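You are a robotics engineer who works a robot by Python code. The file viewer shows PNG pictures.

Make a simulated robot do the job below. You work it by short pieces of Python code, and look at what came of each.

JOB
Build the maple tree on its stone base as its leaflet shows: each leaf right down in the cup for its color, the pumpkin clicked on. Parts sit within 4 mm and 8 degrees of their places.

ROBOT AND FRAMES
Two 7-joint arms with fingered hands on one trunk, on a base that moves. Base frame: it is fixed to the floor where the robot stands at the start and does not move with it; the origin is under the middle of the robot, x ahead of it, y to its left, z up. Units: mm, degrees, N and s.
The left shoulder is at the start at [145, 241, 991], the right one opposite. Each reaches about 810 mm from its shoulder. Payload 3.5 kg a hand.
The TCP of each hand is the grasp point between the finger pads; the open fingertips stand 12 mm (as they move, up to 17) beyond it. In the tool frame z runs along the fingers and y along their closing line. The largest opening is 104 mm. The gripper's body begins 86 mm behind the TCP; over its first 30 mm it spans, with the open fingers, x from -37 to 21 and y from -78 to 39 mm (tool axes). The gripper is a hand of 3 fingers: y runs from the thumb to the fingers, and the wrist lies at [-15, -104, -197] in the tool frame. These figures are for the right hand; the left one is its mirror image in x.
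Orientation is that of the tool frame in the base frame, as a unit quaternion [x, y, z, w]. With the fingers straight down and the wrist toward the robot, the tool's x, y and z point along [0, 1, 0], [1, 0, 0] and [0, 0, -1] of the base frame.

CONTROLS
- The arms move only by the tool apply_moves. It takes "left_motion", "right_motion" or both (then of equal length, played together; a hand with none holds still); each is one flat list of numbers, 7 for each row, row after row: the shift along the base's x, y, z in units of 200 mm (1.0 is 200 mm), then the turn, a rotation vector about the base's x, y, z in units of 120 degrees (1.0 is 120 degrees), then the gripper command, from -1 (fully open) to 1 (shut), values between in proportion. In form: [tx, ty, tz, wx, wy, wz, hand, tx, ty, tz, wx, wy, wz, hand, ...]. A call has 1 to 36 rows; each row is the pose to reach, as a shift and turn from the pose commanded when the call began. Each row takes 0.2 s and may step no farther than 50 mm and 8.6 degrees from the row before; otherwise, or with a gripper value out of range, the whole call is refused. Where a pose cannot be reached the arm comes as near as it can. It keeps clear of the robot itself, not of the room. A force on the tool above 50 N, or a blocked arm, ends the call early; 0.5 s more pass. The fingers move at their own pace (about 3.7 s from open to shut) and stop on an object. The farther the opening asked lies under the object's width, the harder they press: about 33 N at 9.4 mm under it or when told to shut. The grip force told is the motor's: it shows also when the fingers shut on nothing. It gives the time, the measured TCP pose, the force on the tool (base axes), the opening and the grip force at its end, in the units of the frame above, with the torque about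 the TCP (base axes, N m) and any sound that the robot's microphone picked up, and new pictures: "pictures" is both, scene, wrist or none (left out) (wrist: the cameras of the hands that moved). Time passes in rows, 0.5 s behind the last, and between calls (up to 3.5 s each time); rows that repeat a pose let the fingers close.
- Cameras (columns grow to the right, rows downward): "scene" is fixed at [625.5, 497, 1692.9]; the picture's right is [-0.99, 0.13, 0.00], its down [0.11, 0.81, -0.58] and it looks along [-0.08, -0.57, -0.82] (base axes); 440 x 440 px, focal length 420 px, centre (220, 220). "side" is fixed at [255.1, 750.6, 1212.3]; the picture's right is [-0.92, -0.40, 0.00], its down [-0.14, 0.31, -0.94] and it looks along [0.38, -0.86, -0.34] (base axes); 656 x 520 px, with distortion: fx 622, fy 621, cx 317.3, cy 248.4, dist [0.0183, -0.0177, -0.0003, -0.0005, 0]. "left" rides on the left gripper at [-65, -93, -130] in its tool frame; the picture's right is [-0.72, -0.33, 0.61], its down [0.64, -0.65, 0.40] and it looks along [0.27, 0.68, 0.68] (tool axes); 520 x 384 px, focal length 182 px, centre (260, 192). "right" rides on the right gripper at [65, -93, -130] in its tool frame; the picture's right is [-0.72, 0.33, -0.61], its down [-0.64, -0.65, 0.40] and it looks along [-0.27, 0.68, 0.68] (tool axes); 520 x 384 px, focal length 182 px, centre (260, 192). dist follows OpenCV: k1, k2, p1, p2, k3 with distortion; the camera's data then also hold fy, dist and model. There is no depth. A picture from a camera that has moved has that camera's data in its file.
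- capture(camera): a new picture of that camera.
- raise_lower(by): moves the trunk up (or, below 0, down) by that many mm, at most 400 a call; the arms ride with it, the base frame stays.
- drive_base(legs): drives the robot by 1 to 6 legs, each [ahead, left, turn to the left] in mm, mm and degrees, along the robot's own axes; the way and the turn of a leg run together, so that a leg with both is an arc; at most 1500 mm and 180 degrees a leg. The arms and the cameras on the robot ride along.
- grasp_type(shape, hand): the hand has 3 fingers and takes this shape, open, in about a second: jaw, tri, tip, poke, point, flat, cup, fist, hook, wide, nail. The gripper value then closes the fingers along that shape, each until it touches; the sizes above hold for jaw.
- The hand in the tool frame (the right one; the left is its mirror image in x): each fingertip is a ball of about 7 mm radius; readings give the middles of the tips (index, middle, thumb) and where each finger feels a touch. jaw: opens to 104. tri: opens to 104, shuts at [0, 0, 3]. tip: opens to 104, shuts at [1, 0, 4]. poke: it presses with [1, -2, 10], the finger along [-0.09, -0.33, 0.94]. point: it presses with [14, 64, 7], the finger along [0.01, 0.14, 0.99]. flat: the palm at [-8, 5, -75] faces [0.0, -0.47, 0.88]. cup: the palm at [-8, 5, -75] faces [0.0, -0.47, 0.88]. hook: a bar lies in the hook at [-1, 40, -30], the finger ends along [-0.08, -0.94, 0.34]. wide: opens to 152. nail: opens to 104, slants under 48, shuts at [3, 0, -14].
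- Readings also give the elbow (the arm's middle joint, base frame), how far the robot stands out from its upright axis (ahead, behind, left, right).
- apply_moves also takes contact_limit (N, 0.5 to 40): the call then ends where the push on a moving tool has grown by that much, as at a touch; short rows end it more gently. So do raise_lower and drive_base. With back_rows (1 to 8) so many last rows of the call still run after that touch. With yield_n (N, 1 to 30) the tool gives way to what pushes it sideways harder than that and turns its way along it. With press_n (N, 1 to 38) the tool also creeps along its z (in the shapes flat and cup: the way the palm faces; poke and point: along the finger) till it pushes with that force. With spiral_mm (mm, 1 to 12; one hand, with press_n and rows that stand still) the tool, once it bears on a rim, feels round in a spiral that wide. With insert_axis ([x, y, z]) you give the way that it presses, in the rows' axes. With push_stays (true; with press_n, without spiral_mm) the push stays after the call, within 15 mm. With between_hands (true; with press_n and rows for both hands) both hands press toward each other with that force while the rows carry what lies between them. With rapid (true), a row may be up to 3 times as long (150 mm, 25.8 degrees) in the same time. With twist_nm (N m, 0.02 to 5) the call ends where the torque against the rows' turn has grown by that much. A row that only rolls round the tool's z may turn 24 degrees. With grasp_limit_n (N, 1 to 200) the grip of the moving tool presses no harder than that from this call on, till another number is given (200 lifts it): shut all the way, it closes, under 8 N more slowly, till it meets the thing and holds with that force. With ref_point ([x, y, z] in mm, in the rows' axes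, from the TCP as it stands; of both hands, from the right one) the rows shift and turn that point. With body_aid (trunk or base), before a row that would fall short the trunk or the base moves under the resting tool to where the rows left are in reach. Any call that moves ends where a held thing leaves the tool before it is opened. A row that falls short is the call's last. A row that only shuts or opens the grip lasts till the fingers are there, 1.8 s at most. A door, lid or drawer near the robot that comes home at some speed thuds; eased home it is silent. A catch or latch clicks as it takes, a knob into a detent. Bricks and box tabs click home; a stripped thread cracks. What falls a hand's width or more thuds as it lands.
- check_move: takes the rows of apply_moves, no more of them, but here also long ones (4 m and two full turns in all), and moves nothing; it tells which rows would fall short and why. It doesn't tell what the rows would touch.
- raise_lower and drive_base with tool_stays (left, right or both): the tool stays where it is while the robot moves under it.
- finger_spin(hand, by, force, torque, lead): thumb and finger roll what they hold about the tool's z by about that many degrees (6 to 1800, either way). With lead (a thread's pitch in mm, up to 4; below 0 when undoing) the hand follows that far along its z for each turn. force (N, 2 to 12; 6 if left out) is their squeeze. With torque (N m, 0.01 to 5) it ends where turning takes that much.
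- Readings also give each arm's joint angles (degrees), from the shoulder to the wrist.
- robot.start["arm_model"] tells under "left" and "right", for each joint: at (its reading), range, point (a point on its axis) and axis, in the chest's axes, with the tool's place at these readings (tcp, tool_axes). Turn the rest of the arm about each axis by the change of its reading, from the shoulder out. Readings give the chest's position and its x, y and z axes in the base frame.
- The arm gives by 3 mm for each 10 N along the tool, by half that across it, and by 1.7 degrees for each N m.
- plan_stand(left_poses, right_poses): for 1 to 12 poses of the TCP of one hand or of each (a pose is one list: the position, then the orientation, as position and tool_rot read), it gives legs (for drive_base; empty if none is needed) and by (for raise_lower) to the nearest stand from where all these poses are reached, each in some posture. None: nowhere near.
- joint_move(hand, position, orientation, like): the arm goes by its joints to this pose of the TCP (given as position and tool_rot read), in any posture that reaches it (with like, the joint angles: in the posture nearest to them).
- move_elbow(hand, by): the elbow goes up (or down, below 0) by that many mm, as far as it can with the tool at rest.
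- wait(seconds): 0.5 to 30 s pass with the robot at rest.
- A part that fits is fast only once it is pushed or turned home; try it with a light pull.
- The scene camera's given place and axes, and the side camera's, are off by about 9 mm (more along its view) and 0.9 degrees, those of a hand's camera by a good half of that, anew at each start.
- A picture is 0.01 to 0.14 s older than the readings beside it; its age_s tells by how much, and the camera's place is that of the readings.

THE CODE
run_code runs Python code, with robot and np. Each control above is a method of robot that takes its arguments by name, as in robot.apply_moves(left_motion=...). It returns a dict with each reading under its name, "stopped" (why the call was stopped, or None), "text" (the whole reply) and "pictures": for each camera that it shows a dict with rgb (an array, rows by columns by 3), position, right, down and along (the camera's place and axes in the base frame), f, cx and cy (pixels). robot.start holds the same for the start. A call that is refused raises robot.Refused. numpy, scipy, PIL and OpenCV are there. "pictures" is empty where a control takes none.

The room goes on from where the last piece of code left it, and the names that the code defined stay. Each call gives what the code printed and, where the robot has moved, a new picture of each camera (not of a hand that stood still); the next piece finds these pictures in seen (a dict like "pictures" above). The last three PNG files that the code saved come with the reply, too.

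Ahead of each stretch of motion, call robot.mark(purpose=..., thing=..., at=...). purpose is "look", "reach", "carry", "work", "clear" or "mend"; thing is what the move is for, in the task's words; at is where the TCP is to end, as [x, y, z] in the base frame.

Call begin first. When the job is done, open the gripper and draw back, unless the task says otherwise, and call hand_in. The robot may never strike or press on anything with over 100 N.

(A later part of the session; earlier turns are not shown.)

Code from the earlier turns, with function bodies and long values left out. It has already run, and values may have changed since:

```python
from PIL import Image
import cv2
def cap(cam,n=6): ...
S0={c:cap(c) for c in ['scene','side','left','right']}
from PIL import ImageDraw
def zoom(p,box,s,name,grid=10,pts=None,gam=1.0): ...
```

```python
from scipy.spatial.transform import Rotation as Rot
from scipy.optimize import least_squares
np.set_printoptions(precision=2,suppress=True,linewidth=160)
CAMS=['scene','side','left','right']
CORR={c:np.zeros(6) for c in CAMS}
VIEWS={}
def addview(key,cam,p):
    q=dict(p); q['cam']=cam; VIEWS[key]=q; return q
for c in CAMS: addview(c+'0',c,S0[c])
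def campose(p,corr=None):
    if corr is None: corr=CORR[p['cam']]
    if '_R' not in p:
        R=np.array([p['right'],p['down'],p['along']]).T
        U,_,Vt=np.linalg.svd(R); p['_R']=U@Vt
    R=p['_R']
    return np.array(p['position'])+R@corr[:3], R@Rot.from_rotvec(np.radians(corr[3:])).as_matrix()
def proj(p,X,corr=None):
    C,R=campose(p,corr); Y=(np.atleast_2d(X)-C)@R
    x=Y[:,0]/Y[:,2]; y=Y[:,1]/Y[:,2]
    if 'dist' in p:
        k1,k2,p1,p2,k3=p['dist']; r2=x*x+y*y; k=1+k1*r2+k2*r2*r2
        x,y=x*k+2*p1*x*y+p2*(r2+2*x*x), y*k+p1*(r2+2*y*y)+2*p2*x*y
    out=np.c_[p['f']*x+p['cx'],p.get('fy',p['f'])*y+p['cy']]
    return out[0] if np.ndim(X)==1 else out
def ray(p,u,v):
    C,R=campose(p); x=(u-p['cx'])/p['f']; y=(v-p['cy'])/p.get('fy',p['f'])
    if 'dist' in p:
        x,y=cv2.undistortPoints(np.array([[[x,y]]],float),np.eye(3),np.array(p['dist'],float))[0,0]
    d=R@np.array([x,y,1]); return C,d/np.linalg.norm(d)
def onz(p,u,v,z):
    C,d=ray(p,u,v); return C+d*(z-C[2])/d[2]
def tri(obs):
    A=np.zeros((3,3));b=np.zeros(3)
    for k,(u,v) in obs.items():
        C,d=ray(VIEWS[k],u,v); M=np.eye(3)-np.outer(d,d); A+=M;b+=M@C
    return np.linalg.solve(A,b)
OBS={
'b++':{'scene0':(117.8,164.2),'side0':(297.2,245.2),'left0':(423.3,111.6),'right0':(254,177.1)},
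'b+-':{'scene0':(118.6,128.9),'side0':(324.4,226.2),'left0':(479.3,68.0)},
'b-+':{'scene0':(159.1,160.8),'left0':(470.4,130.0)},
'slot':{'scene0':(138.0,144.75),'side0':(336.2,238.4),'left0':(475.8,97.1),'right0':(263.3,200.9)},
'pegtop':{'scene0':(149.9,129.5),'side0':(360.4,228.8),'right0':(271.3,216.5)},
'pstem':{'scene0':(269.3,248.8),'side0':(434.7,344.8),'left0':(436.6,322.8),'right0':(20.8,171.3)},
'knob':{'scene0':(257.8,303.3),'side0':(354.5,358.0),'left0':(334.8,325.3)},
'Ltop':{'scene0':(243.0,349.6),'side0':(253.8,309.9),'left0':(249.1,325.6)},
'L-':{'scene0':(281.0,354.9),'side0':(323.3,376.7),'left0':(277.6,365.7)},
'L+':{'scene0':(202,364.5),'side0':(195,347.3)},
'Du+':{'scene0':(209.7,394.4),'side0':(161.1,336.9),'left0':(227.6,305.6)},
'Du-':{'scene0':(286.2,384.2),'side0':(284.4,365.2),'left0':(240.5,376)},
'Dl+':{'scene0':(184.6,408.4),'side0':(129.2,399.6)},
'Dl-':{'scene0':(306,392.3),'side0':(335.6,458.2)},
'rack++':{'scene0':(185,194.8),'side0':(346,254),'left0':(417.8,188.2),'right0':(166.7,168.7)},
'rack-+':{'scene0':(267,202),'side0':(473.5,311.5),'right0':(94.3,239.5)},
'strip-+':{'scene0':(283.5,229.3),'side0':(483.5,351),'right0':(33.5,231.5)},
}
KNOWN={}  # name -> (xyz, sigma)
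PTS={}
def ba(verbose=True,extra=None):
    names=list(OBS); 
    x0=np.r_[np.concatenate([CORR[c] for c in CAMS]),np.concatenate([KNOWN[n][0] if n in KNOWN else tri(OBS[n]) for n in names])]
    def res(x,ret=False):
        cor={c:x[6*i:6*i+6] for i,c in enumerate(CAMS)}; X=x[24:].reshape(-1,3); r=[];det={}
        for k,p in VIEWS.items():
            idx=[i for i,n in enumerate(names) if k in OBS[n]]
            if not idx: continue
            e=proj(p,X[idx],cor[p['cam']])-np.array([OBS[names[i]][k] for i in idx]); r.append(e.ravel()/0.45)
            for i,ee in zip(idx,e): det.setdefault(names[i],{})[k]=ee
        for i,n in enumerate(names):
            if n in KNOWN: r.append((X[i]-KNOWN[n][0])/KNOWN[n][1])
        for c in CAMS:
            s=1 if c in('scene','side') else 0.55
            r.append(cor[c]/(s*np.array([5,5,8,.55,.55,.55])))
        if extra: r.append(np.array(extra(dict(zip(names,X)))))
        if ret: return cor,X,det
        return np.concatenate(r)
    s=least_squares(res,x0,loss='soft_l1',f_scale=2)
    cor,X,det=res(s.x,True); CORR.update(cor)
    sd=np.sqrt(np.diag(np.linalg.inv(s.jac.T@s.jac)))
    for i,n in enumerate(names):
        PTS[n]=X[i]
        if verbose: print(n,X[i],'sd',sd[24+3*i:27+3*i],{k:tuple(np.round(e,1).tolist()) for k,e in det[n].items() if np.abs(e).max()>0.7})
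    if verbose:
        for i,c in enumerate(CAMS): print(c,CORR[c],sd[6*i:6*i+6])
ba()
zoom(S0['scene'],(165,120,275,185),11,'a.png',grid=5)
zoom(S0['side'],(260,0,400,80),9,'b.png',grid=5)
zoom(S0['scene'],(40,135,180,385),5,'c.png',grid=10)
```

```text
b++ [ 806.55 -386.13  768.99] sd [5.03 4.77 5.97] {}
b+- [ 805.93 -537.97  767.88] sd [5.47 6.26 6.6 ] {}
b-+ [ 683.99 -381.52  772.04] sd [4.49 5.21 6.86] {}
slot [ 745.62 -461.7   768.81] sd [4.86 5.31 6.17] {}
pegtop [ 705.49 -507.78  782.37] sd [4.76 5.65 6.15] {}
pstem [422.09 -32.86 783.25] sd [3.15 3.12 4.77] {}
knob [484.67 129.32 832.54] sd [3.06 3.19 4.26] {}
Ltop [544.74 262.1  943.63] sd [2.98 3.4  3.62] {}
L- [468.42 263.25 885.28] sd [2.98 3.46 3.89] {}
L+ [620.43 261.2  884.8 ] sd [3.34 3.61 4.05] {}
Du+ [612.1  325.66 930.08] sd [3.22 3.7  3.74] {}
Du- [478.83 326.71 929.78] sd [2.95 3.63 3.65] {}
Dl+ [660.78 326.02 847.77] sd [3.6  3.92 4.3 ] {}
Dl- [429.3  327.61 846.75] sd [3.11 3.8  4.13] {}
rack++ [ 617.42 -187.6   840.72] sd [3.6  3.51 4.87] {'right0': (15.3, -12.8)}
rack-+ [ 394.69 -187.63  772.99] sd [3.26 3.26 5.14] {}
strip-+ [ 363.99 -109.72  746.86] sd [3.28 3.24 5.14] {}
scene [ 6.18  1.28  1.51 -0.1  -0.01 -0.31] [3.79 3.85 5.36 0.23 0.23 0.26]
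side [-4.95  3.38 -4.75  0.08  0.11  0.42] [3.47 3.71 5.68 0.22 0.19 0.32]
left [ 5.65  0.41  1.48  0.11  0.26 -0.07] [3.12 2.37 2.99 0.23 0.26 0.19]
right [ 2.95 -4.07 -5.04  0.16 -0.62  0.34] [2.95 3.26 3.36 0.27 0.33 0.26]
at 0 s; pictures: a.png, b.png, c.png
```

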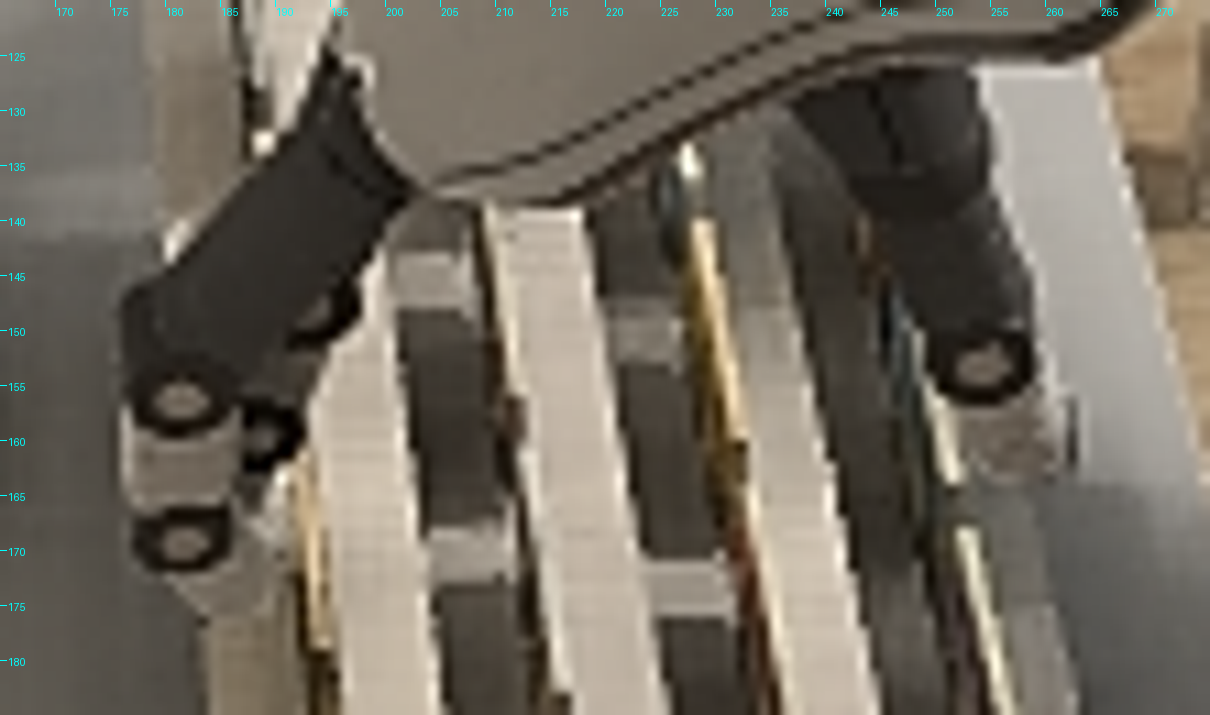

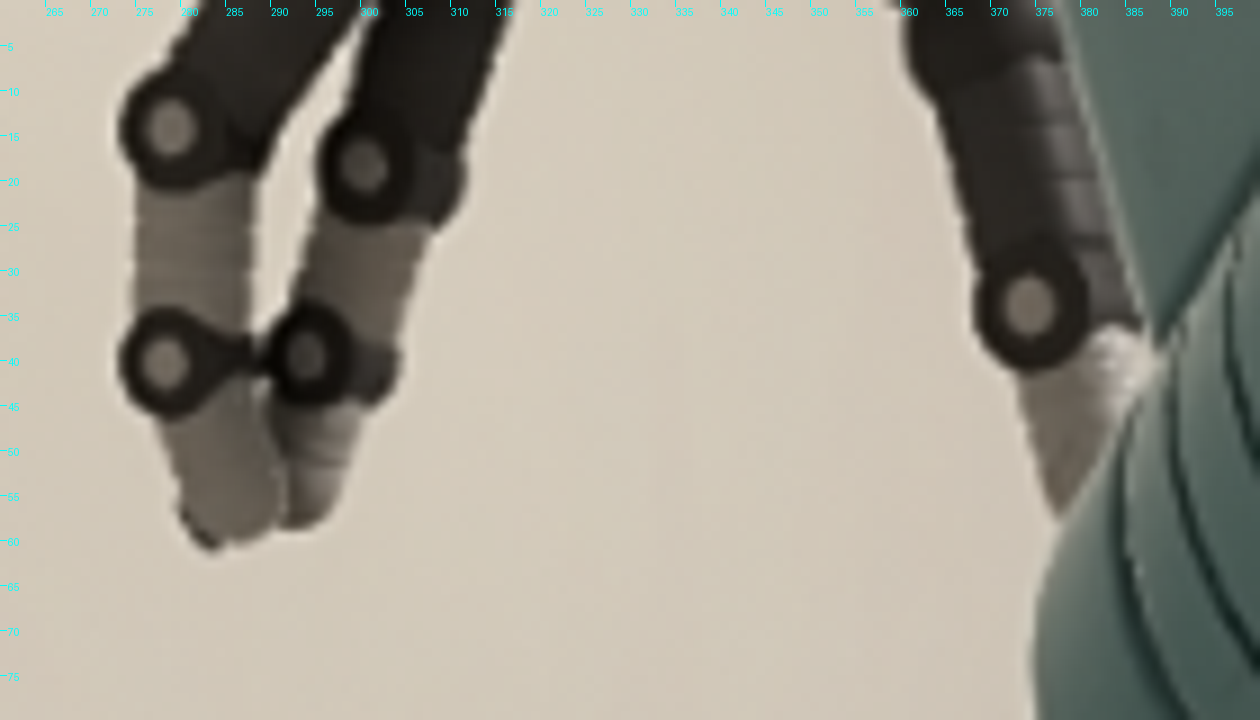

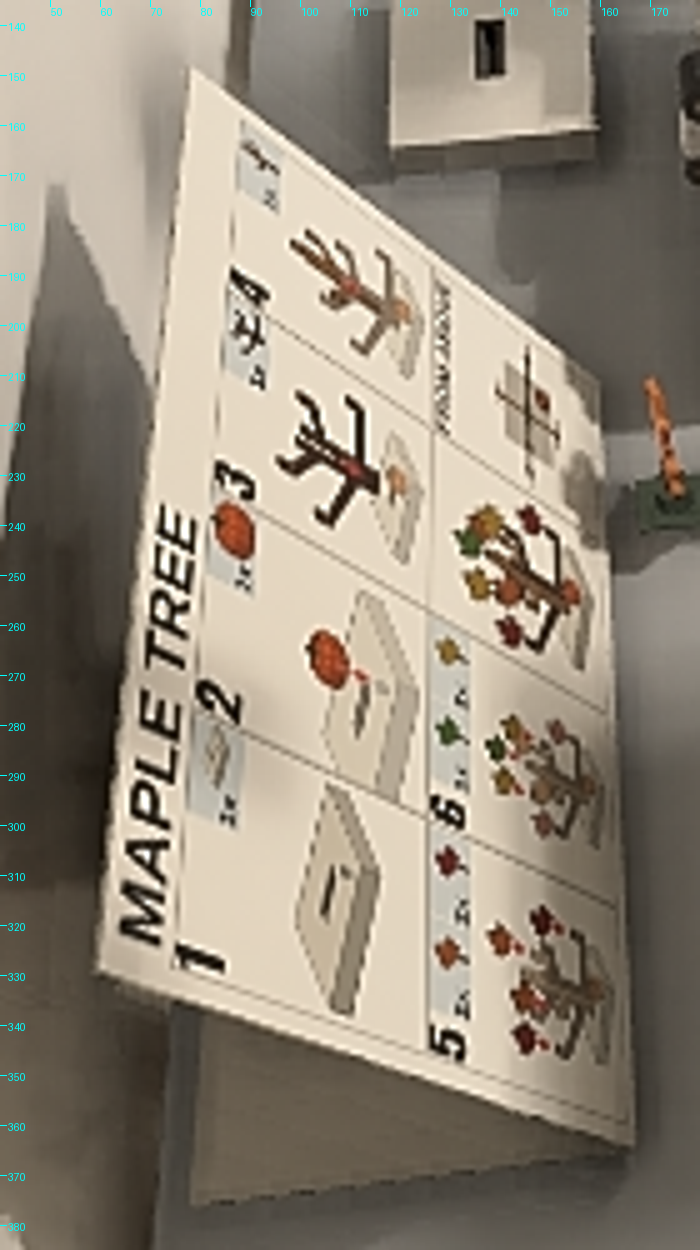

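```python
del OBS['rack++']['right0']
OBS['lfTR']={'scene0':(78.2,148.2),'side0':(235.7,146.0),'left0':(336.8,89.5),'right0':(264.2,82.7)}
OBS['lfTL']={'scene0':(59.3,329.0),'side0':(54.8,200.3),'left0':(218.2,201.8)}
OBS['lfBL']={'scene0':(167,363.8),'side0':(173.8,413.3),'left0':(285.5,261.5),'right0':(56.7,48.5)}
ba(False)
TL,TR,BL=PTS['lfTL'],PTS['lfTR'],PTS['lfBL']; print(TL,TR,BL,np.linalg.norm(TR-TL),np.linalg.norm(BL-TL))
def rect(p,O,ex,ey,w,h,s):
    uu,vv=np.meshgrid((np.arange(int(w*s))+.5)/s,(np.arange(int(h*s))+.5)/s)
    X=O+uu.reshape(-1,1)*np.array(ex)+vv.reshape(-1,1)*np.array(ey)
    q=(proj(p,X)-0.5).astype(np.float32).reshape(uu.shape+(2,))
    return cv2.remap(p['rgb'],q[...,0],q[...,1],cv2.INTER_CUBIC)
W=np.linalg.norm(TR-TL);H=np.linalg.norm(BL-TL);ex=(TR-TL)/W;ey=(BL-TL)/H
Image.fromarray(np.vstack([rect(VIEWS[k],TL+ey*H*.52,ex,ey,W,H*.48,3) for k in ['side0','scene0','right0','left0']])).save('a.png')
R0=np.array([[0,1,0],[1,0,0],[0,0,-1.]]).T
def Rz(a): return Rot.from_euler('z',a,degrees=True).as_matrix()
def Ry(a): return Rot.from_euler('y',a,degrees=True).as_matrix()
def Rx(a): return Rot.from_euler('x',a,degrees=True).as_matrix()
def Q(R): return Rot.from_matrix(R).as_quat().tolist()
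def pose(p,R): return [float(x) for x in p]+Q(R)
cands={'pump':pose([422,-33,762],R0),'pumpP':pose([705,-508,787],R0),'dark':pose([545,326,900],Rz(90)@R0),'darkup':pose([545,326,1110],Rz(90)@R0),
'darkP':pose([745,-462,900],R0),'light':pose([545,262,905],Rz(90)@R0),'lightP':pose([745,-462,1080],Rz(90)@R0),'lightP2':pose([745,-462,1080],Rz(-90)@R0),
'lightP3':pose([745,-462,1080],Ry(-40)@Rz(90)@R0),'light3':pose([545,262,905],Ry(-40)@Rz(90)@R0),'leaf':pose([380,-125,800],R0),'orangefar':pose([821,-462,990],R0),'green':pose([745,-462,1040],R0),'red':pose([745,-578,885],R0)}
for k,v in cands.items():
    r=robot.plan_stand(right_poses=[v]); print(k,r['text'].replace('\n',' | '))
```

```text
[ 849.67  208.74 1011.9 ] [ 845.42 -214.32 1011.2 ] [697.55 208.85 747.64] 423.08132663375153 304.92109705485905
pump legs: [] | by: 0.0
pumpP legs: [[75.0, -75.0, 0.0]] | by: 0.0
dark legs: [[75.0, 75.0, 0.0], [0.0, 0.0, 15.0]] | by: 0.0
darkup legs: [[75.0, 75.0, 0.0], [0.0, 0.0, 30.0]] | by: 100.0
darkP legs: [[75.0, -75.0, 0.0]] | by: 0.0
light legs: [[75.0, 150.0, 0.0]] | by: 0.0
lightP legs: [[225.0, -300.0, 0.0]] | by: 100.0
lightP2 legs: [[225.0, 0.0, 0.0]] | by: 100.0
lightP3 legs: [[150.0, -150.0, 0.0]] | by: 100.0
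light3 legs: [[0.0, 75.0, 0.0]] | by: 0.0
leaf legs: [] | by: 200.0
orangefar legs: [[225.0, 0.0, 0.0]] | by: 100.0
green legs: [[150.0, -75.0, 0.0]] | by: 100.0
red legs: [[75.0, -225.0, 0.0]] | by: 0.0
at 0 s; pictures: scene, side, a.png
```

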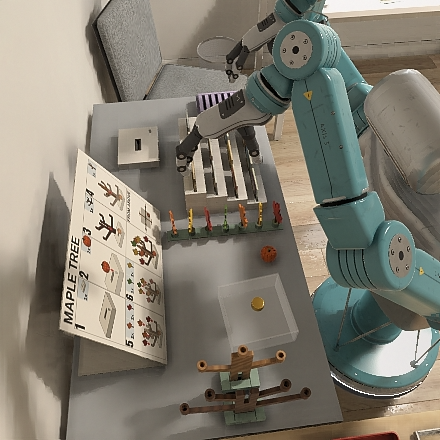

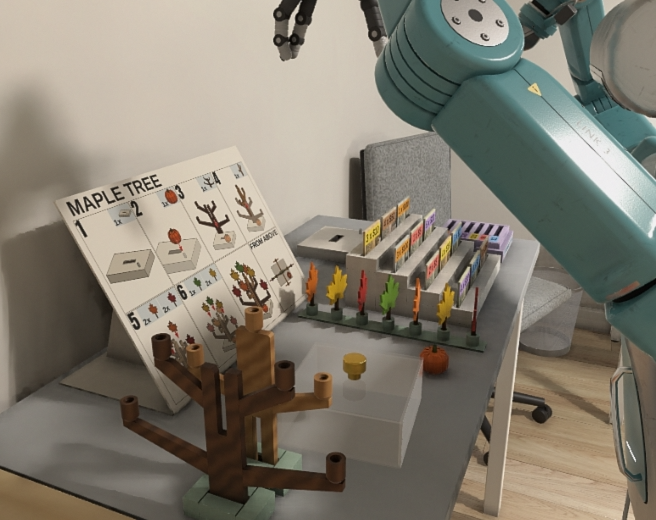

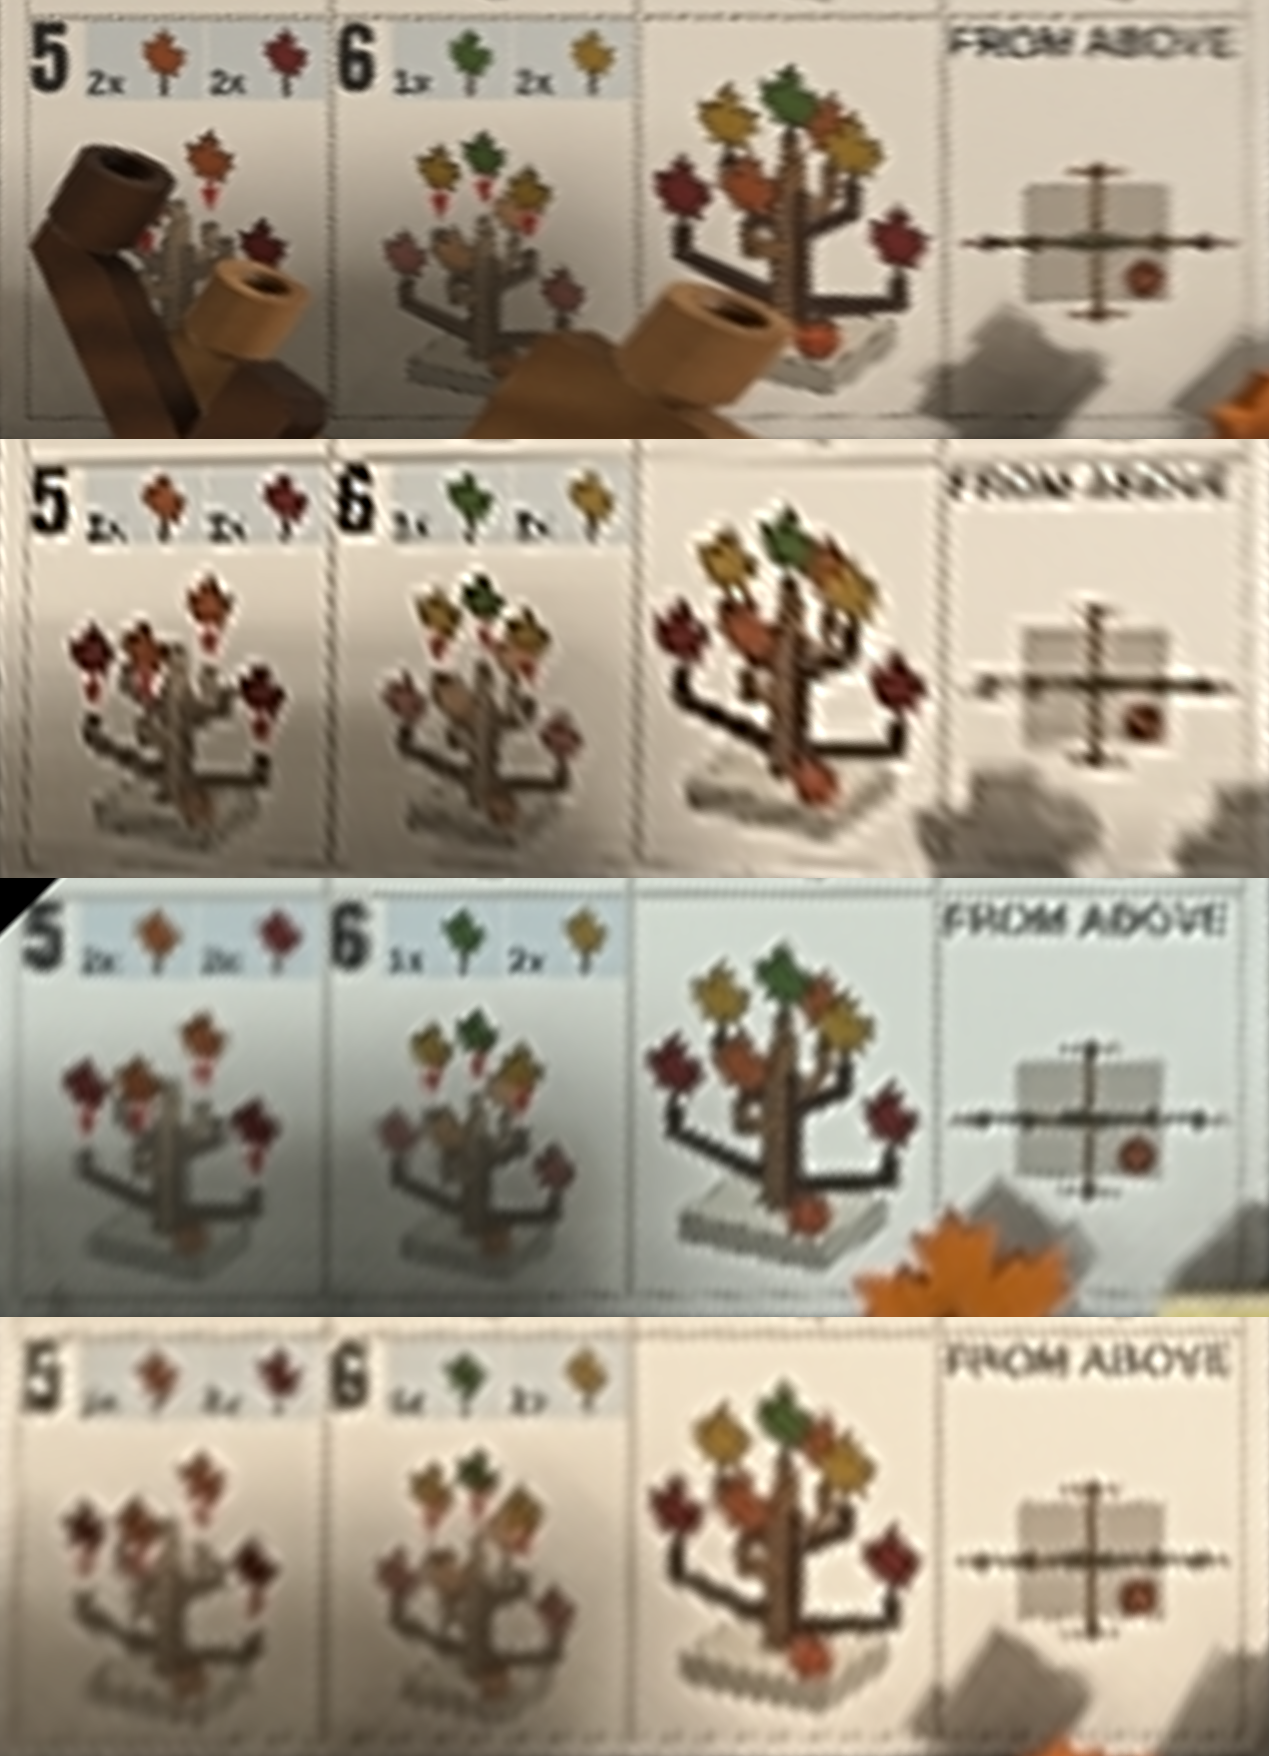

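```python
sc,sd_,lf0,rt0=[VIEWS[c+'0'] for c in CAMS]
def onplane(p,u,v,ax,val):
    C,d=ray(p,u,v); return C+d*(val-C[ax])/d[ax]
print('table corners',onz(sc,343,423,745),onz(sc,93,104,745),onz(sd_,541,241,745),onz(rt0,0,236,745),onz(rt0,228,359,745))
print('wood table',onz(sc,440,416,745),onz(sc,205,439,745))
print('torso',[onplane(sd_,u,v,1,50) for u,v in [(612,380),(621,340),(630,500)]])
print('base',onz(sc,312,300,100),onz(sc,380,398,60))
zoom(sc,(220,0,440,440),3,'a.png',grid=20)
zoom(sd_,(400,0,656,520),2.5,'b.png',grid=20)
AM=robot.start['arm_model']
def fk(hand,q,pts=False):
    m=AM[hand]; R=np.eye(3);t=np.zeros(3);P=[]
    for i in range(7):
        a=np.array(m['axis'][i]);p=np.array(m['point'][i]); P.append(R@p+t)
        Ri=cv2.Rodrigues(a/np.linalg.norm(a)*np.radians(q[i]-m['at'][i]))[0]
        t=t+R@(p-Ri@p); R=R@Ri
    out=(R@np.array(m['tcp'])+t, R@np.array(m['tool_axes']).T)
    return out+(np.array(P),) if pts else out
p,R,Pp=fk('right',AM['right']['at'],True)
CH=np.array(robot.start['chest position']);CR=np.array(robot.start['chest axes']).T
print(CH+CR@p,CR@R,CH+Pp@CR.T)
print('in tool',(Pp-p)@R)
print(np.linalg.norm(Pp[3]-Pp[1]),np.linalg.norm(Pp[5]-Pp[3]))
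```

```text
table corners [344.51 374.02 745.  ] [ 898.14 -703.69  745.  ] [ 331.12 -705.37  745.  ] [339.49 -87.62 745.  ] [ 334.19 -555.79  745.  ]
wood table [140.42 387.04 745.  ] [629.31 366.83 745.  ]
torso [array([198.24,  50.  , 829.77]), array([196.47,  50.  , 881.62]), array([156.28,  50.  , 674.1 ])]
base [ 145.93 -173.44  100.  ] [-14.56 219.8   60.  ]
[ 417.31 -332.5  1082.94] [[-0.  1. -0.]
 [ 1.  0. -0.]
 [-0.  0. -1.]] [[ 144.53 -174.    991.29]
 [ 144.53 -241.    991.29]
 [ 169.76 -326.4  1007.37]
 [ 239.97 -517.6  1070.05]
 [ 271.59 -477.   1148.33]
 [ 312.87 -347.6  1280.11]
 [ 346.   -347.6  1236.23]]
in tool [[ 158.68 -272.7    91.56]
 [  91.68 -272.74   91.6 ]
 [   6.26 -247.55   75.56]
 [-185.01 -177.44   12.98]
 [-144.46 -145.79  -65.32]
 [ -15.14 -104.45 -197.17]
 [ -15.14  -71.32 -153.28]]
303.01590717320437 279.9024472919092
at 0 s; pictures: a.png, b.png
```

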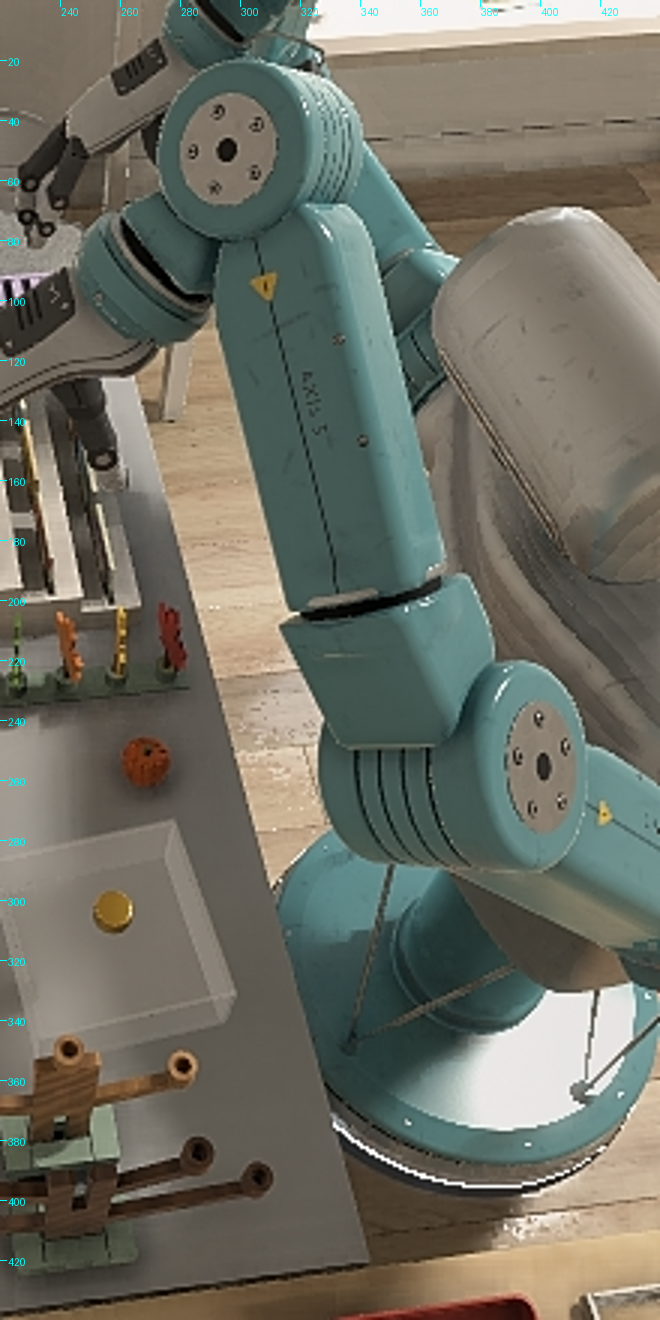

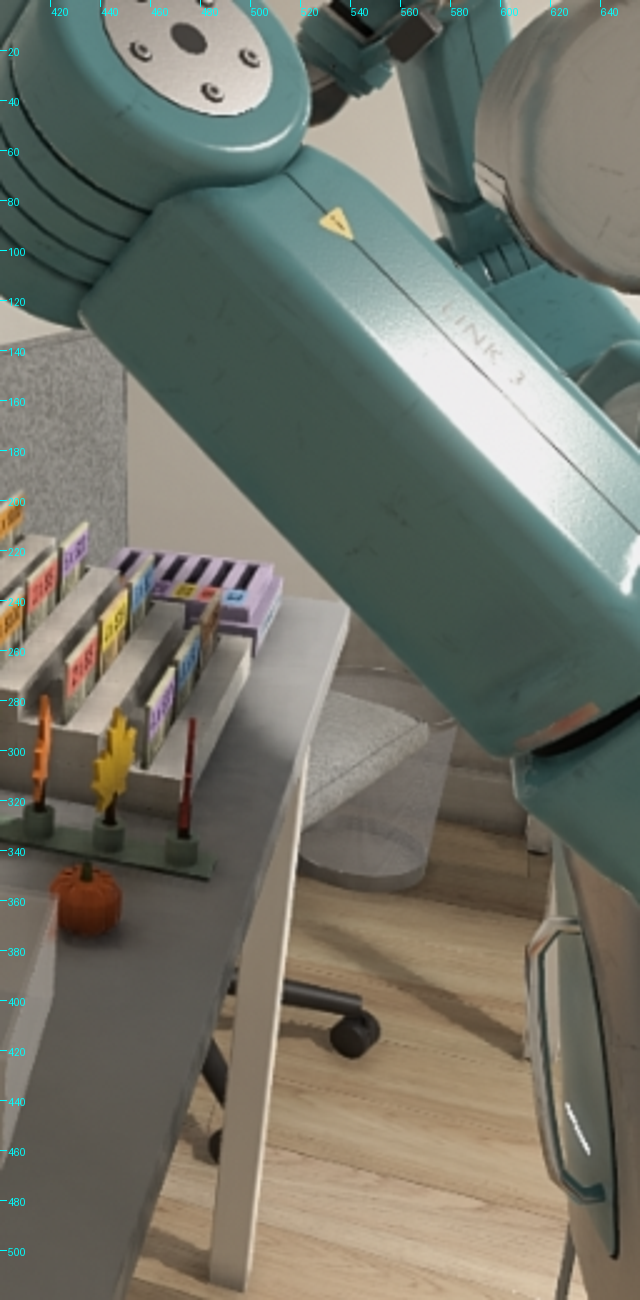

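```python
import time
pump=[pose([422,-33,762],R0),pose([422,-33,900],R0),pose([705,-508,787],R0),pose([705,-508,920],R0)]
leaves=[pose([380,-125,800],Rz(12)@R0),pose([380,-125,900],Rz(12)@R0),pose([424,-125,800],Rz(-12)@R0),pose([644,-125,800],R0),pose([821,-462,990],R0),pose([821,-462,940],R0),pose([745,-462,1050],R0),pose([745,-578,885],R0),pose([745,-346,885],R0),pose([669,-462,940],R0)]
def plates(t): 
    RL=Ry(-t)@Rz(90)@R0
    return [pose([545,326,900],Rz(90)@R0),pose([545,326,1100],Rz(90)@R0),pose([745,-462,900],R0),pose([745,-462,1050],R0),pose([545,262,905],RL),pose([545,262,1050],RL),pose([745,-462,1100],RL),pose([745,-462,930],RL)]
for n,ps in [('pump',pump),('leaves',leaves),('plates0',plates(0)),('plates20',plates(20)),('plates40',plates(40))]:
    t=time.time(); r=robot.plan_stand(right_poses=ps); print(n,r['text'].replace('\n',' | '),round(time.time()-t,1))
```

```text
pump legs: [[75.0, -150.0, 0.0]] | by: 100.0 0.4
leaves legs: [[75.0, -375.0, 0.0], [0.0, 0.0, 30.0]] | by: 0.0 0.4
plates0 legs: [[150.0, -150.0, 0.0], [0.0, 0.0, 60.0]] | by: 200.0 0.3
plates20 legs: [[225.0, 0.0, 0.0], [0.0, 0.0, 15.0]] | by: 100.0 0.3
plates40 legs: [[150.0, 0.0, 0.0], [0.0, 0.0, 30.0]] | by: 100.0 0.3
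at 0 s; pictures: scene, side
```

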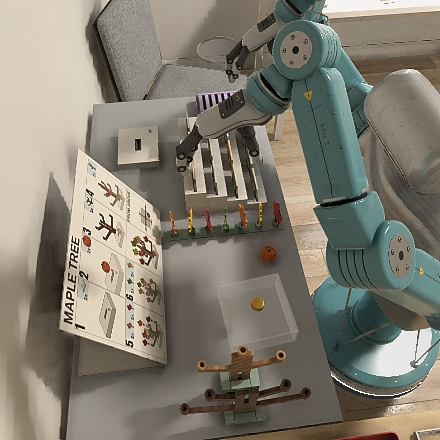

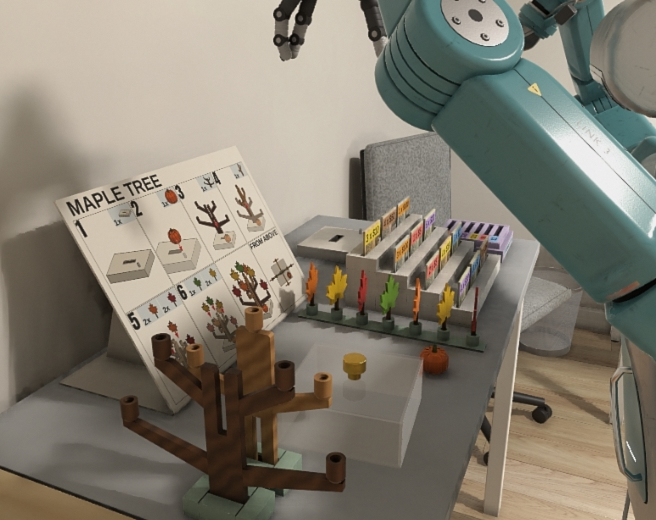

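```python
def zero_model(hand):
    m=AM[hand]; R=np.eye(3);A=[]
    for i in range(7):
        a=np.array(m['axis'][i]);a/=np.linalg.norm(a); A.append(R@a)
        R=R@cv2.Rodrigues(a*np.radians(-m['at'][i]))[0]
    p,Rt,P=fk(hand,np.zeros(7),True); return np.array(A),P,p,Rt
ZM={h:zero_model(h) for h in('left','right')}
for h in ZM: print(h,*ZM[h],sep='\n')
```

```text
left
[[ 0. -1.  0.]
 [ 1.  0.  0.]
 [-0. -0.  1.]
 [-0. -1. -0.]
 [-0. -0.  1.]
 [ 0. -1. -0.]
 [-0. -0.  1.]]
[[  20.    173.5     0.  ]
 [  20.    240.5     0.  ]
 [  20.05  240.48  -90.49]
 [  48.8   240.49 -301.62]
 [  20.11  240.45 -390.65]
 [  20.15  240.51 -579.91]
 [  20.19  240.52 -634.89]]
[ -15.09  225.46 -800.31]
[[-0.   0.8 -0.6]
 [ 1.   0.   0. ]
 [ 0.  -0.6 -0.8]]
right
[[ 0. -1.  0.]
 [-1.  0. -0.]
 [-0.  0. -1.]
 [ 0. -1.  0.]
 [ 0. -0. -1.]
 [ 0. -1.  0.]
 [ 0. -0. -1.]]
[[  20.   -173.5     0.  ]
 [  20.   -240.5     0.  ]
 [  20.01 -240.52  -90.49]
 [  48.74 -240.45 -301.65]
 [  20.02 -240.54 -390.83]
 [  19.95 -240.55 -580.08]
 [  19.99 -240.58 -635.06]]
[ -15.29 -225.45 -800.41]
[[ 0.   0.8 -0.6]
 [ 1.  -0.  -0. ]
 [-0.  -0.6 -0.8]]
at 0 s; pictures: none, as the robot has not moved
```

```python
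import warnings; warnings.filterwarnings('ignore')
E0=np.array([28.75,0,-301.65]);F0=np.array([-28.75,0,-278.4])
_q4=np.linspace(11.5,144,600);_d=np.array([np.linalg.norm(E0+Ry(-q)@F0) for q in _q4])
RNG=np.array(AM['right']['range'])
PH=np.radians(np.arange(0,360,6))
def chest_of(x,y,hd,z,bow):
    R=Rz(hd)@Ry(bow); return np.array([x,y,z])+Rz(hd)@np.array([349*np.sin(np.radians(bow)),0,0]),R
def body_clear(X,r):
    # X chest frame (...,3): rough torso box and head
    d=np.abs(X-np.array([0,0,-220]))-np.array([60,110,230]); dt=np.linalg.norm(np.maximum(d,0),axis=-1)-55
    dz=np.maximum(np.abs(X[...,2]-200)-40,0); dh=np.sqrt((X[...,0]-20)**2+X[...,1]**2+dz**2)-115
    return np.minimum(dt,dh)-r
def ik(hand,p,R,ch):
    C,Rc=ch; s=1 if hand=='left' else -1
    pc=Rc.T@(np.array(p,float)-C); Rt=Rc.T@R
    W=pc+Rt@np.array([15.14*s,-104.45,-197.17]); S=np.array([20,240.5*s,0]); v=W-S; d=np.linalg.norm(v)
    if d>_d[0] or d<_d[-1]: return None
    q4=np.interp(-d,-_d,_q4); R4=Ry(-q4); w=E0+R4@F0; w/=np.linalg.norm(w); n=v/d
    ax=np.cross(w,n); A=Rot.from_rotvec(ax/np.linalg.norm(ax)*np.arccos(np.clip(w@n,-1,1)))
    Rs=Rot.from_rotvec(PH[:,None]*n)*A
    e=Rs.as_euler('YXZ',degrees=True); qa=np.c_[-e[:,0],s*e[:,1],s*e[:,2]]
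    qb=np.c_[(qa[:,0]+360)%360-180,180-qa[:,1],(qa[:,2]+360)%360-180]
    Rw=(Rs*Rot.from_matrix(R4)).inv()*Rot.from_matrix(Rt@ZM[hand][3].T)
    e=Rw.as_euler('ZYZ',degrees=True); qw=np.c_[s*e[:,0],-e[:,1],s*e[:,2]]
    El=S+Rs.apply(E0)
    q=np.r_[np.c_[qa,np.full(len(PH),q4),qw],np.c_[qb,np.full(len(PH),q4),qw]]; El=np.r_[El,El]
    mj=np.minimum(q-RNG[:,0],RNG[:,1]-q); mj[:,3]=min(q4-25,144-q4); mj=mj.min(1)
    cl=np.minimum.reduce([body_clear(El,55),body_clear((El+W)/2,45),np.full(len(El),min(body_clear(W,50),body_clear(pc+Rt@np.array([-65*s,-93,-130]),25)))])
    return q,mj,cl,C+El@Rc.T
def best(hand,ps,ch):
    r=ik(hand,ps[:3],Rot.from_quat(ps[3:]).as_matrix(),ch)
    if r is None: return -50,None,None
    q,mj,cl,El=r; m=np.minimum(np.minimum(mj,cl/3),(El[:,2]-900)/3); i=m.argmax(); return m[i],q[i],El[i]
def search(ps,zs=((998,20.5),(1098,0),(1198,0),(1298,0)),top=6,hand='right',ys=range(-450,101,50),hds=range(-15,76,15)):
    out=[]
    for z,bow in zs:
        for x in ((0,50,100) if bow>10 else (50,100,150,180)):
            for y in ys:
                for hd in hds:
                    ch=chest_of(x,y,hd,z,bow); m=99
                    for p in ps:
                        m=min(m,best(hand,p,ch)[0])
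                        if m<0: break
                    if m>=0: out.append((round(float(m),1),x,y,hd,z))
    out.sort(reverse=True); return out
RES={}
for n,ps in [('pump',pump),('leaves',leaves),('plates0',plates(0)),('plates30',plates(30))]:
    t=time.time(); RES[n]=search(ps); print(n,len(RES[n]),RES[n][:14],time.time()-t)
```

```text
pump 368 [(27.3, 50, -300, 45, 1098), (27.2, 50, -200, 30, 1098), (26.4, 50, -200, 30, 1198), (26.4, 50, -300, 45, 1198), (26.0, 50, -200, 30, 1298), (25.6, 50, -250, 45, 1298), (25.5, 50, -150, 15, 1098), (25.5, 50, -350, 60, 1298), (25.3, 50, -250, 45, 1198), (25.1, 50, -150, 30, 1298), (25.1, 50, -300, 45, 1298), (24.8, 50, -400, 75, 1298), (24.5, 50, -150, 15, 1198), (24.5, 50, -350, 45, 1098)] 1.1343424320220947
leaves 155 [(24.4, 50, -400, 45, 1098), (23.9, 50, -300, 30, 1098), (23.6, 50, -300, 30, 1198), (23.4, 50, -400, 60, 1298), (22.9, 50, -400, 45, 1198), (22.5, 50, -350, 45, 1198), (22.4, 50, -300, 45, 1298), (21.5, 50, -350, 45, 1098), (21.2, 50, -250, 30, 1298), (20.2, 100, -300, 30, 1298), (20.2, 100, -350, 45, 1298), (19.7, 100, -300, 30, 1198), (19.6, 100, -300, 30, 1098), (19.3, 50, -450, 75, 1298)] 1.5267884731292725
plates0 61 [(22.7, 180, -100, 45, 1298), (20.3, 180, -100, 45, 1198), (19.9, 150, -150, 60, 1298), (18.8, 150, -100, 45, 1198), (17.8, 150, -100, 60, 1298), (17.7, 180, -100, 60, 1298), (17.7, 180, -150, 60, 1298), (17.1, 180, -50, 45, 1298), (16.4, 100, -150, 60, 1198), (16.0, 180, -50, 30, 1198), (15.8, 180, -100, 60, 1198), (15.4, 150, -150, 60, 1198), (15.0, 180, -200, 60, 1198), (14.7, 150, -100, 45, 1298)] 1.124420166015625
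plates30 134 [(29.6, 180, 0, 30, 1198), (29.6, 150, 0, 30, 1198), (27.9, 100, -50, 45, 1198), (25.6, 180, 0, 30, 1298), (24.0, 180, 0, 30, 1098), (23.7, 100, -50, 45, 1098), (23.5, 180, 50, 30, 1198), (22.9, 150, 0, 30, 1098), (22.7, 100, -50, 45, 1298), (21.5, 150, -100, 45, 1198), (21.3, 150, 0, 45, 1198), (21.3, 150, -50, 45, 1198), (21.0, 50, -100, 60, 1198), (20.9, 150, 0, 30, 1298)] 1.1737022399902344
at 0 s; pictures: none, as the robot has not moved
```

```python
for t in (0,20):
  for ya,yb in((0,0),(30,0),(45,0),(30,30)):
    pp=[pose([422,-33,762],Rz(ya)@R0),pose([422,-33,900],Rz(ya)@R0),pose([705,-508,787],Rz(yb)@R0),pose([705,-508,920],Rz(yb)@R0)]
    print(t,ya,yb,search(pp+plates(t),zs=((1148,0),(1198,0)),ys=range(-250,1,50),hds=range(15,66,10))[:5])
def rectgrid(p,O,ex,ey,w,h,s,name=None,labx=None,laby=None,gam=0.7):
    a=rect(p,np.array(O,float),ex,ey,w,h,s); a=(255*(a/255.)**gam).astype(np.uint8); im=Image.fromarray(a); d=ImageDraw.Draw(im)
    ix=int(np.argmax(np.abs(ex)));iy=int(np.argmax(np.abs(ey)))
    for k in range(0,int(w),10):
        d.line([(k*s,0),(k*s,6)],fill=(0,255,255)); d.text((k*s+1,7),str(int(round(O[ix]+k*np.sign(ex[ix])))),fill=(0,255,255))
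    for k in range(10,int(h),10):
        d.line([(0,k*s),(6,k*s)],fill=(0,255,255)); d.text((8,k*s-4),str(int(round(O[iy]+k*np.sign(ey[iy])))),fill=(0,255,255))
    if name: im.save(name)
    return im
for n in ['Ltop','L-','L+','Du+','Du-','Dl+','Dl-']: print(n,PTS[n])
rectgrid(sd_,[680,330.5,950],[-1,0,0],[0,0,-1],270,210,5,'a.png')
rectgrid(sd_,[680,266,960],[-1,0,0],[0,0,-1],270,220,5,'b.png')
```

```text
0 0 0 [(4.8, 180, -200, 65, 1198), (3.1, 150, -200, 65, 1198), (2.8, 150, -150, 55, 1198), (2.2, 100, -150, 55, 1198), (0.7, 150, -100, 35, 1198)]
0 30 0 [(0.5, 180, -200, 55, 1198)]
0 45 0 []
0 30 30 [(0.5, 180, -200, 55, 1198)]
20 0 0 [(3.6, 180, -200, 65, 1198), (3.1, 150, -200, 65, 1198), (2.8, 150, -150, 55, 1198), (2.2, 100, -150, 55, 1198), (0.7, 150, -100, 35, 1198)]
20 30 0 [(0.5, 180, -200, 55, 1198)]
20 45 0 []
20 30 30 [(0.5, 180, -200, 55, 1198)]
Ltop [544.61 261.78 944.36]
L- [468.04 262.57 886.26]
L+ [620.2  260.61 884.94]
Du+ [611.87 325.48 930.36]
Du- [478.45 326.37 930.68]
Dl+ [660.44 325.31 847.33]
Dl- [428.65 326.67 847.55]
at 0 s; pictures: a.png, b.png
```

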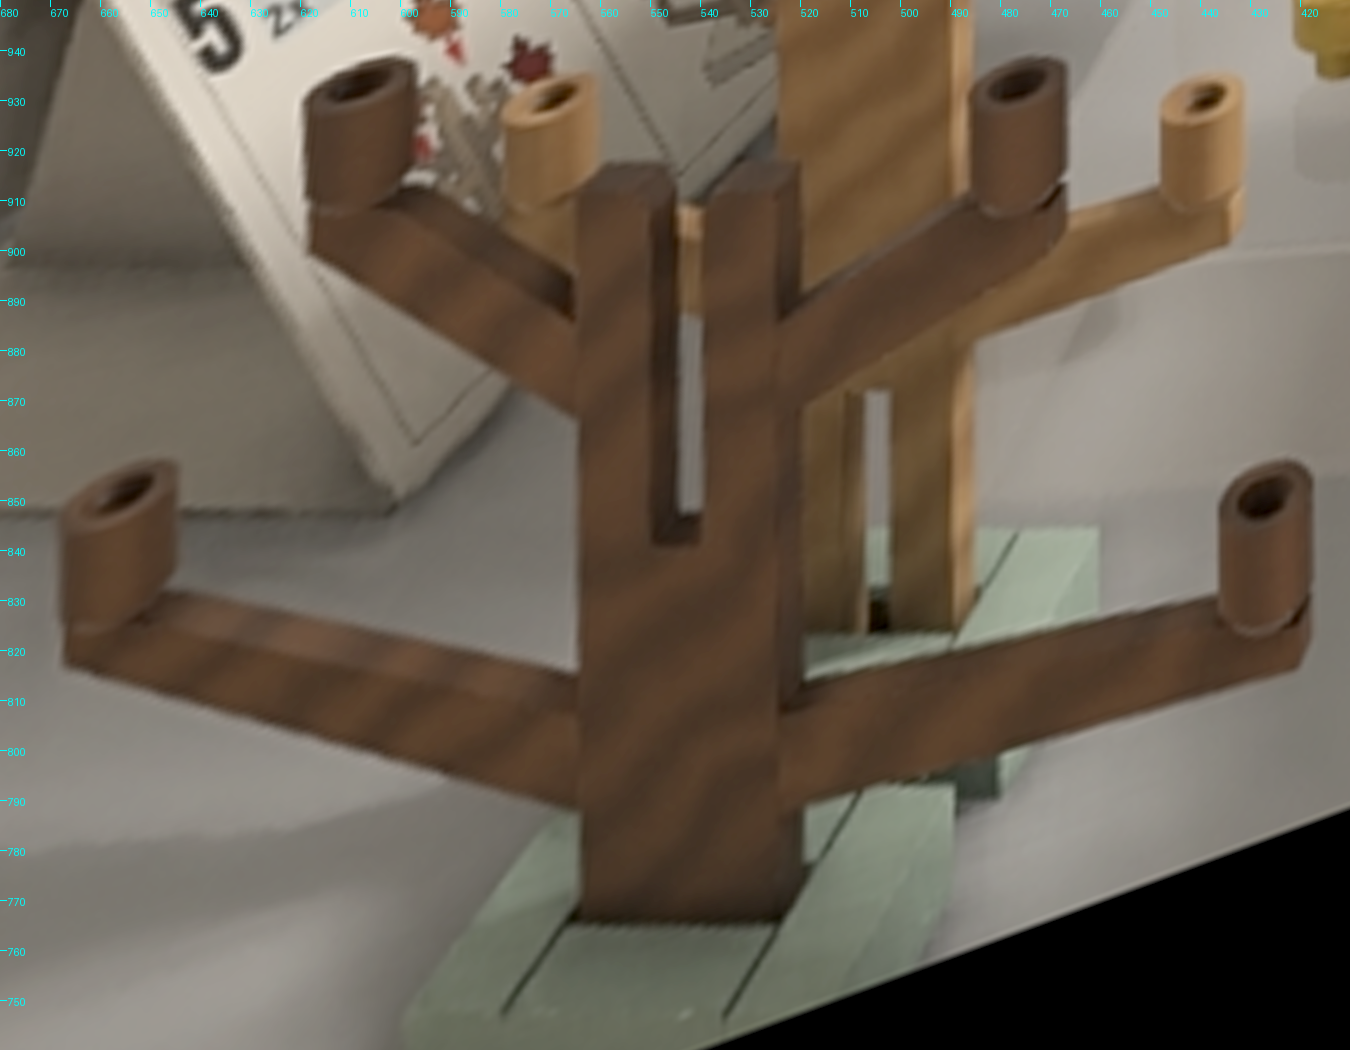

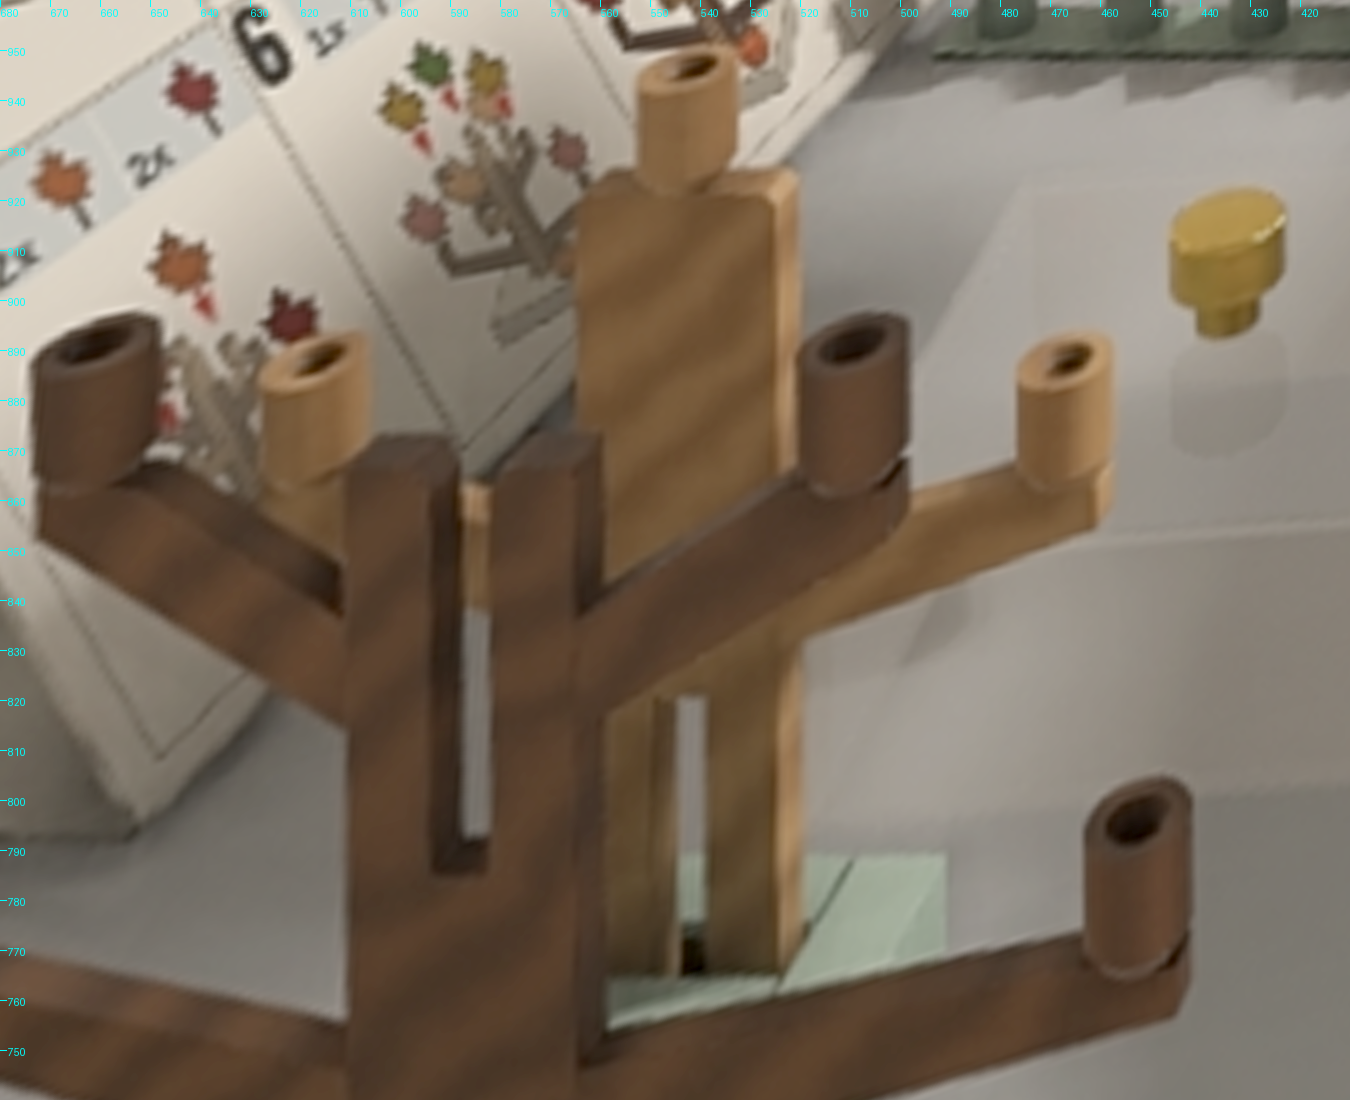

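```python
from scipy.spatial.transform import Slerp
LAST=dict(robot.start); CMD={}
def meas(h='right',r=None):
    r=r or LAST
    return np.array(r[h+'_position'],float),Rot.from_quat(r[h+'_tool_rot']).as_matrix()
def sync(hs=('left','right')):
    for h in hs: CMD[h]=meas(h)
sync(); GR={'left':-1.0,'right':-1.0}
def g_of(op): return float(np.clip(1-2*op/104,-1,1))
def chest(): return np.array(LAST['chest position']),np.array(LAST['chest axes']).T
def show(r,h='right'):
    LAST.update(r); p,R=meas(h)
    print('t',r['t'],'stopped',r['stopped'],'\n ',h,p,'rot',np.degrees(Rot.from_matrix(R@R0.T).as_rotvec()),'F',r[h+'_contact_force'],'M',r[h+'_moment'],'open',r[h+'_opening'],'grip',r[h+'_grip_force'])
    print('  q',r[h+'_joint angles'],'elbow',r[h+'_elbow'],'tips',r[h+'_fingertips'])
    base=set(robot.start.keys())
    for k in r:
        if k not in base: print('  ',k,':',r[k])
robot.mark(purpose='reach',thing='pumpkin',at=[422,-33,764])
r=robot.raise_lower(by=200,tool_stays='both'); print(r['text']); LAST.update(r); sync()
```

```text
t: 3.7
left_position: [549.7, 24.2, 1185.0]
left_tool_rot: [0.707, 0.708, 0.0, 0.001]
left_contact_force: [0.6, 1.0, 0.5]
left_moment: [0.01, -0.01, 0.02]
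left_opening: 103.5
left_grip_force: 0.0
left_shape: jaw
left_fingertips: [[-6.1, 57.9, 2.2], [11.2, 59.7, 4.1], [-0.2, -59.0, 1.7]]
left_joint angles: [112.8, 13.4, -73.5, 84.7, 67.4, -98.5, 66.6]
left_elbow: [352.5, 280.2, 1277.4]
right_position: [418.0, -331.8, 1082.9]
right_tool_rot: [0.707, 0.707, 0.0, 0.0]
right_contact_force: [-0.3, -0.3, 0.6]
right_moment: [-0.03, -0.03, 0.03]
right_opening: 103.5
right_grip_force: 0.0
right_shape: jaw
right_fingertips: [[5.8, 57.9, 3.0], [-10.7, 58.9, 3.2], [-0.1, -58.8, 3.1]]
right_joint angles: [114.7, 84.9, -87.1, 133.9, 76.7, -79.0, 50.3]
right_elbow: [123.6, -538.4, 1208.1]
trunk travel left (down, up): [-292.0, 462.0]
robot x, y, heading: [3.5, -3.1, 0.0]
stands out: [626.0, 240.0, 352.0, 603.0]
chest position: [48.4, 0.6, 1194.9]
chest axes: [[0.9906, 0.0, -0.1364], [0.0, 1.0, 0.0], [0.1364, 0.0, 0.9906]]
at 4 s; pictures: scene, side
```

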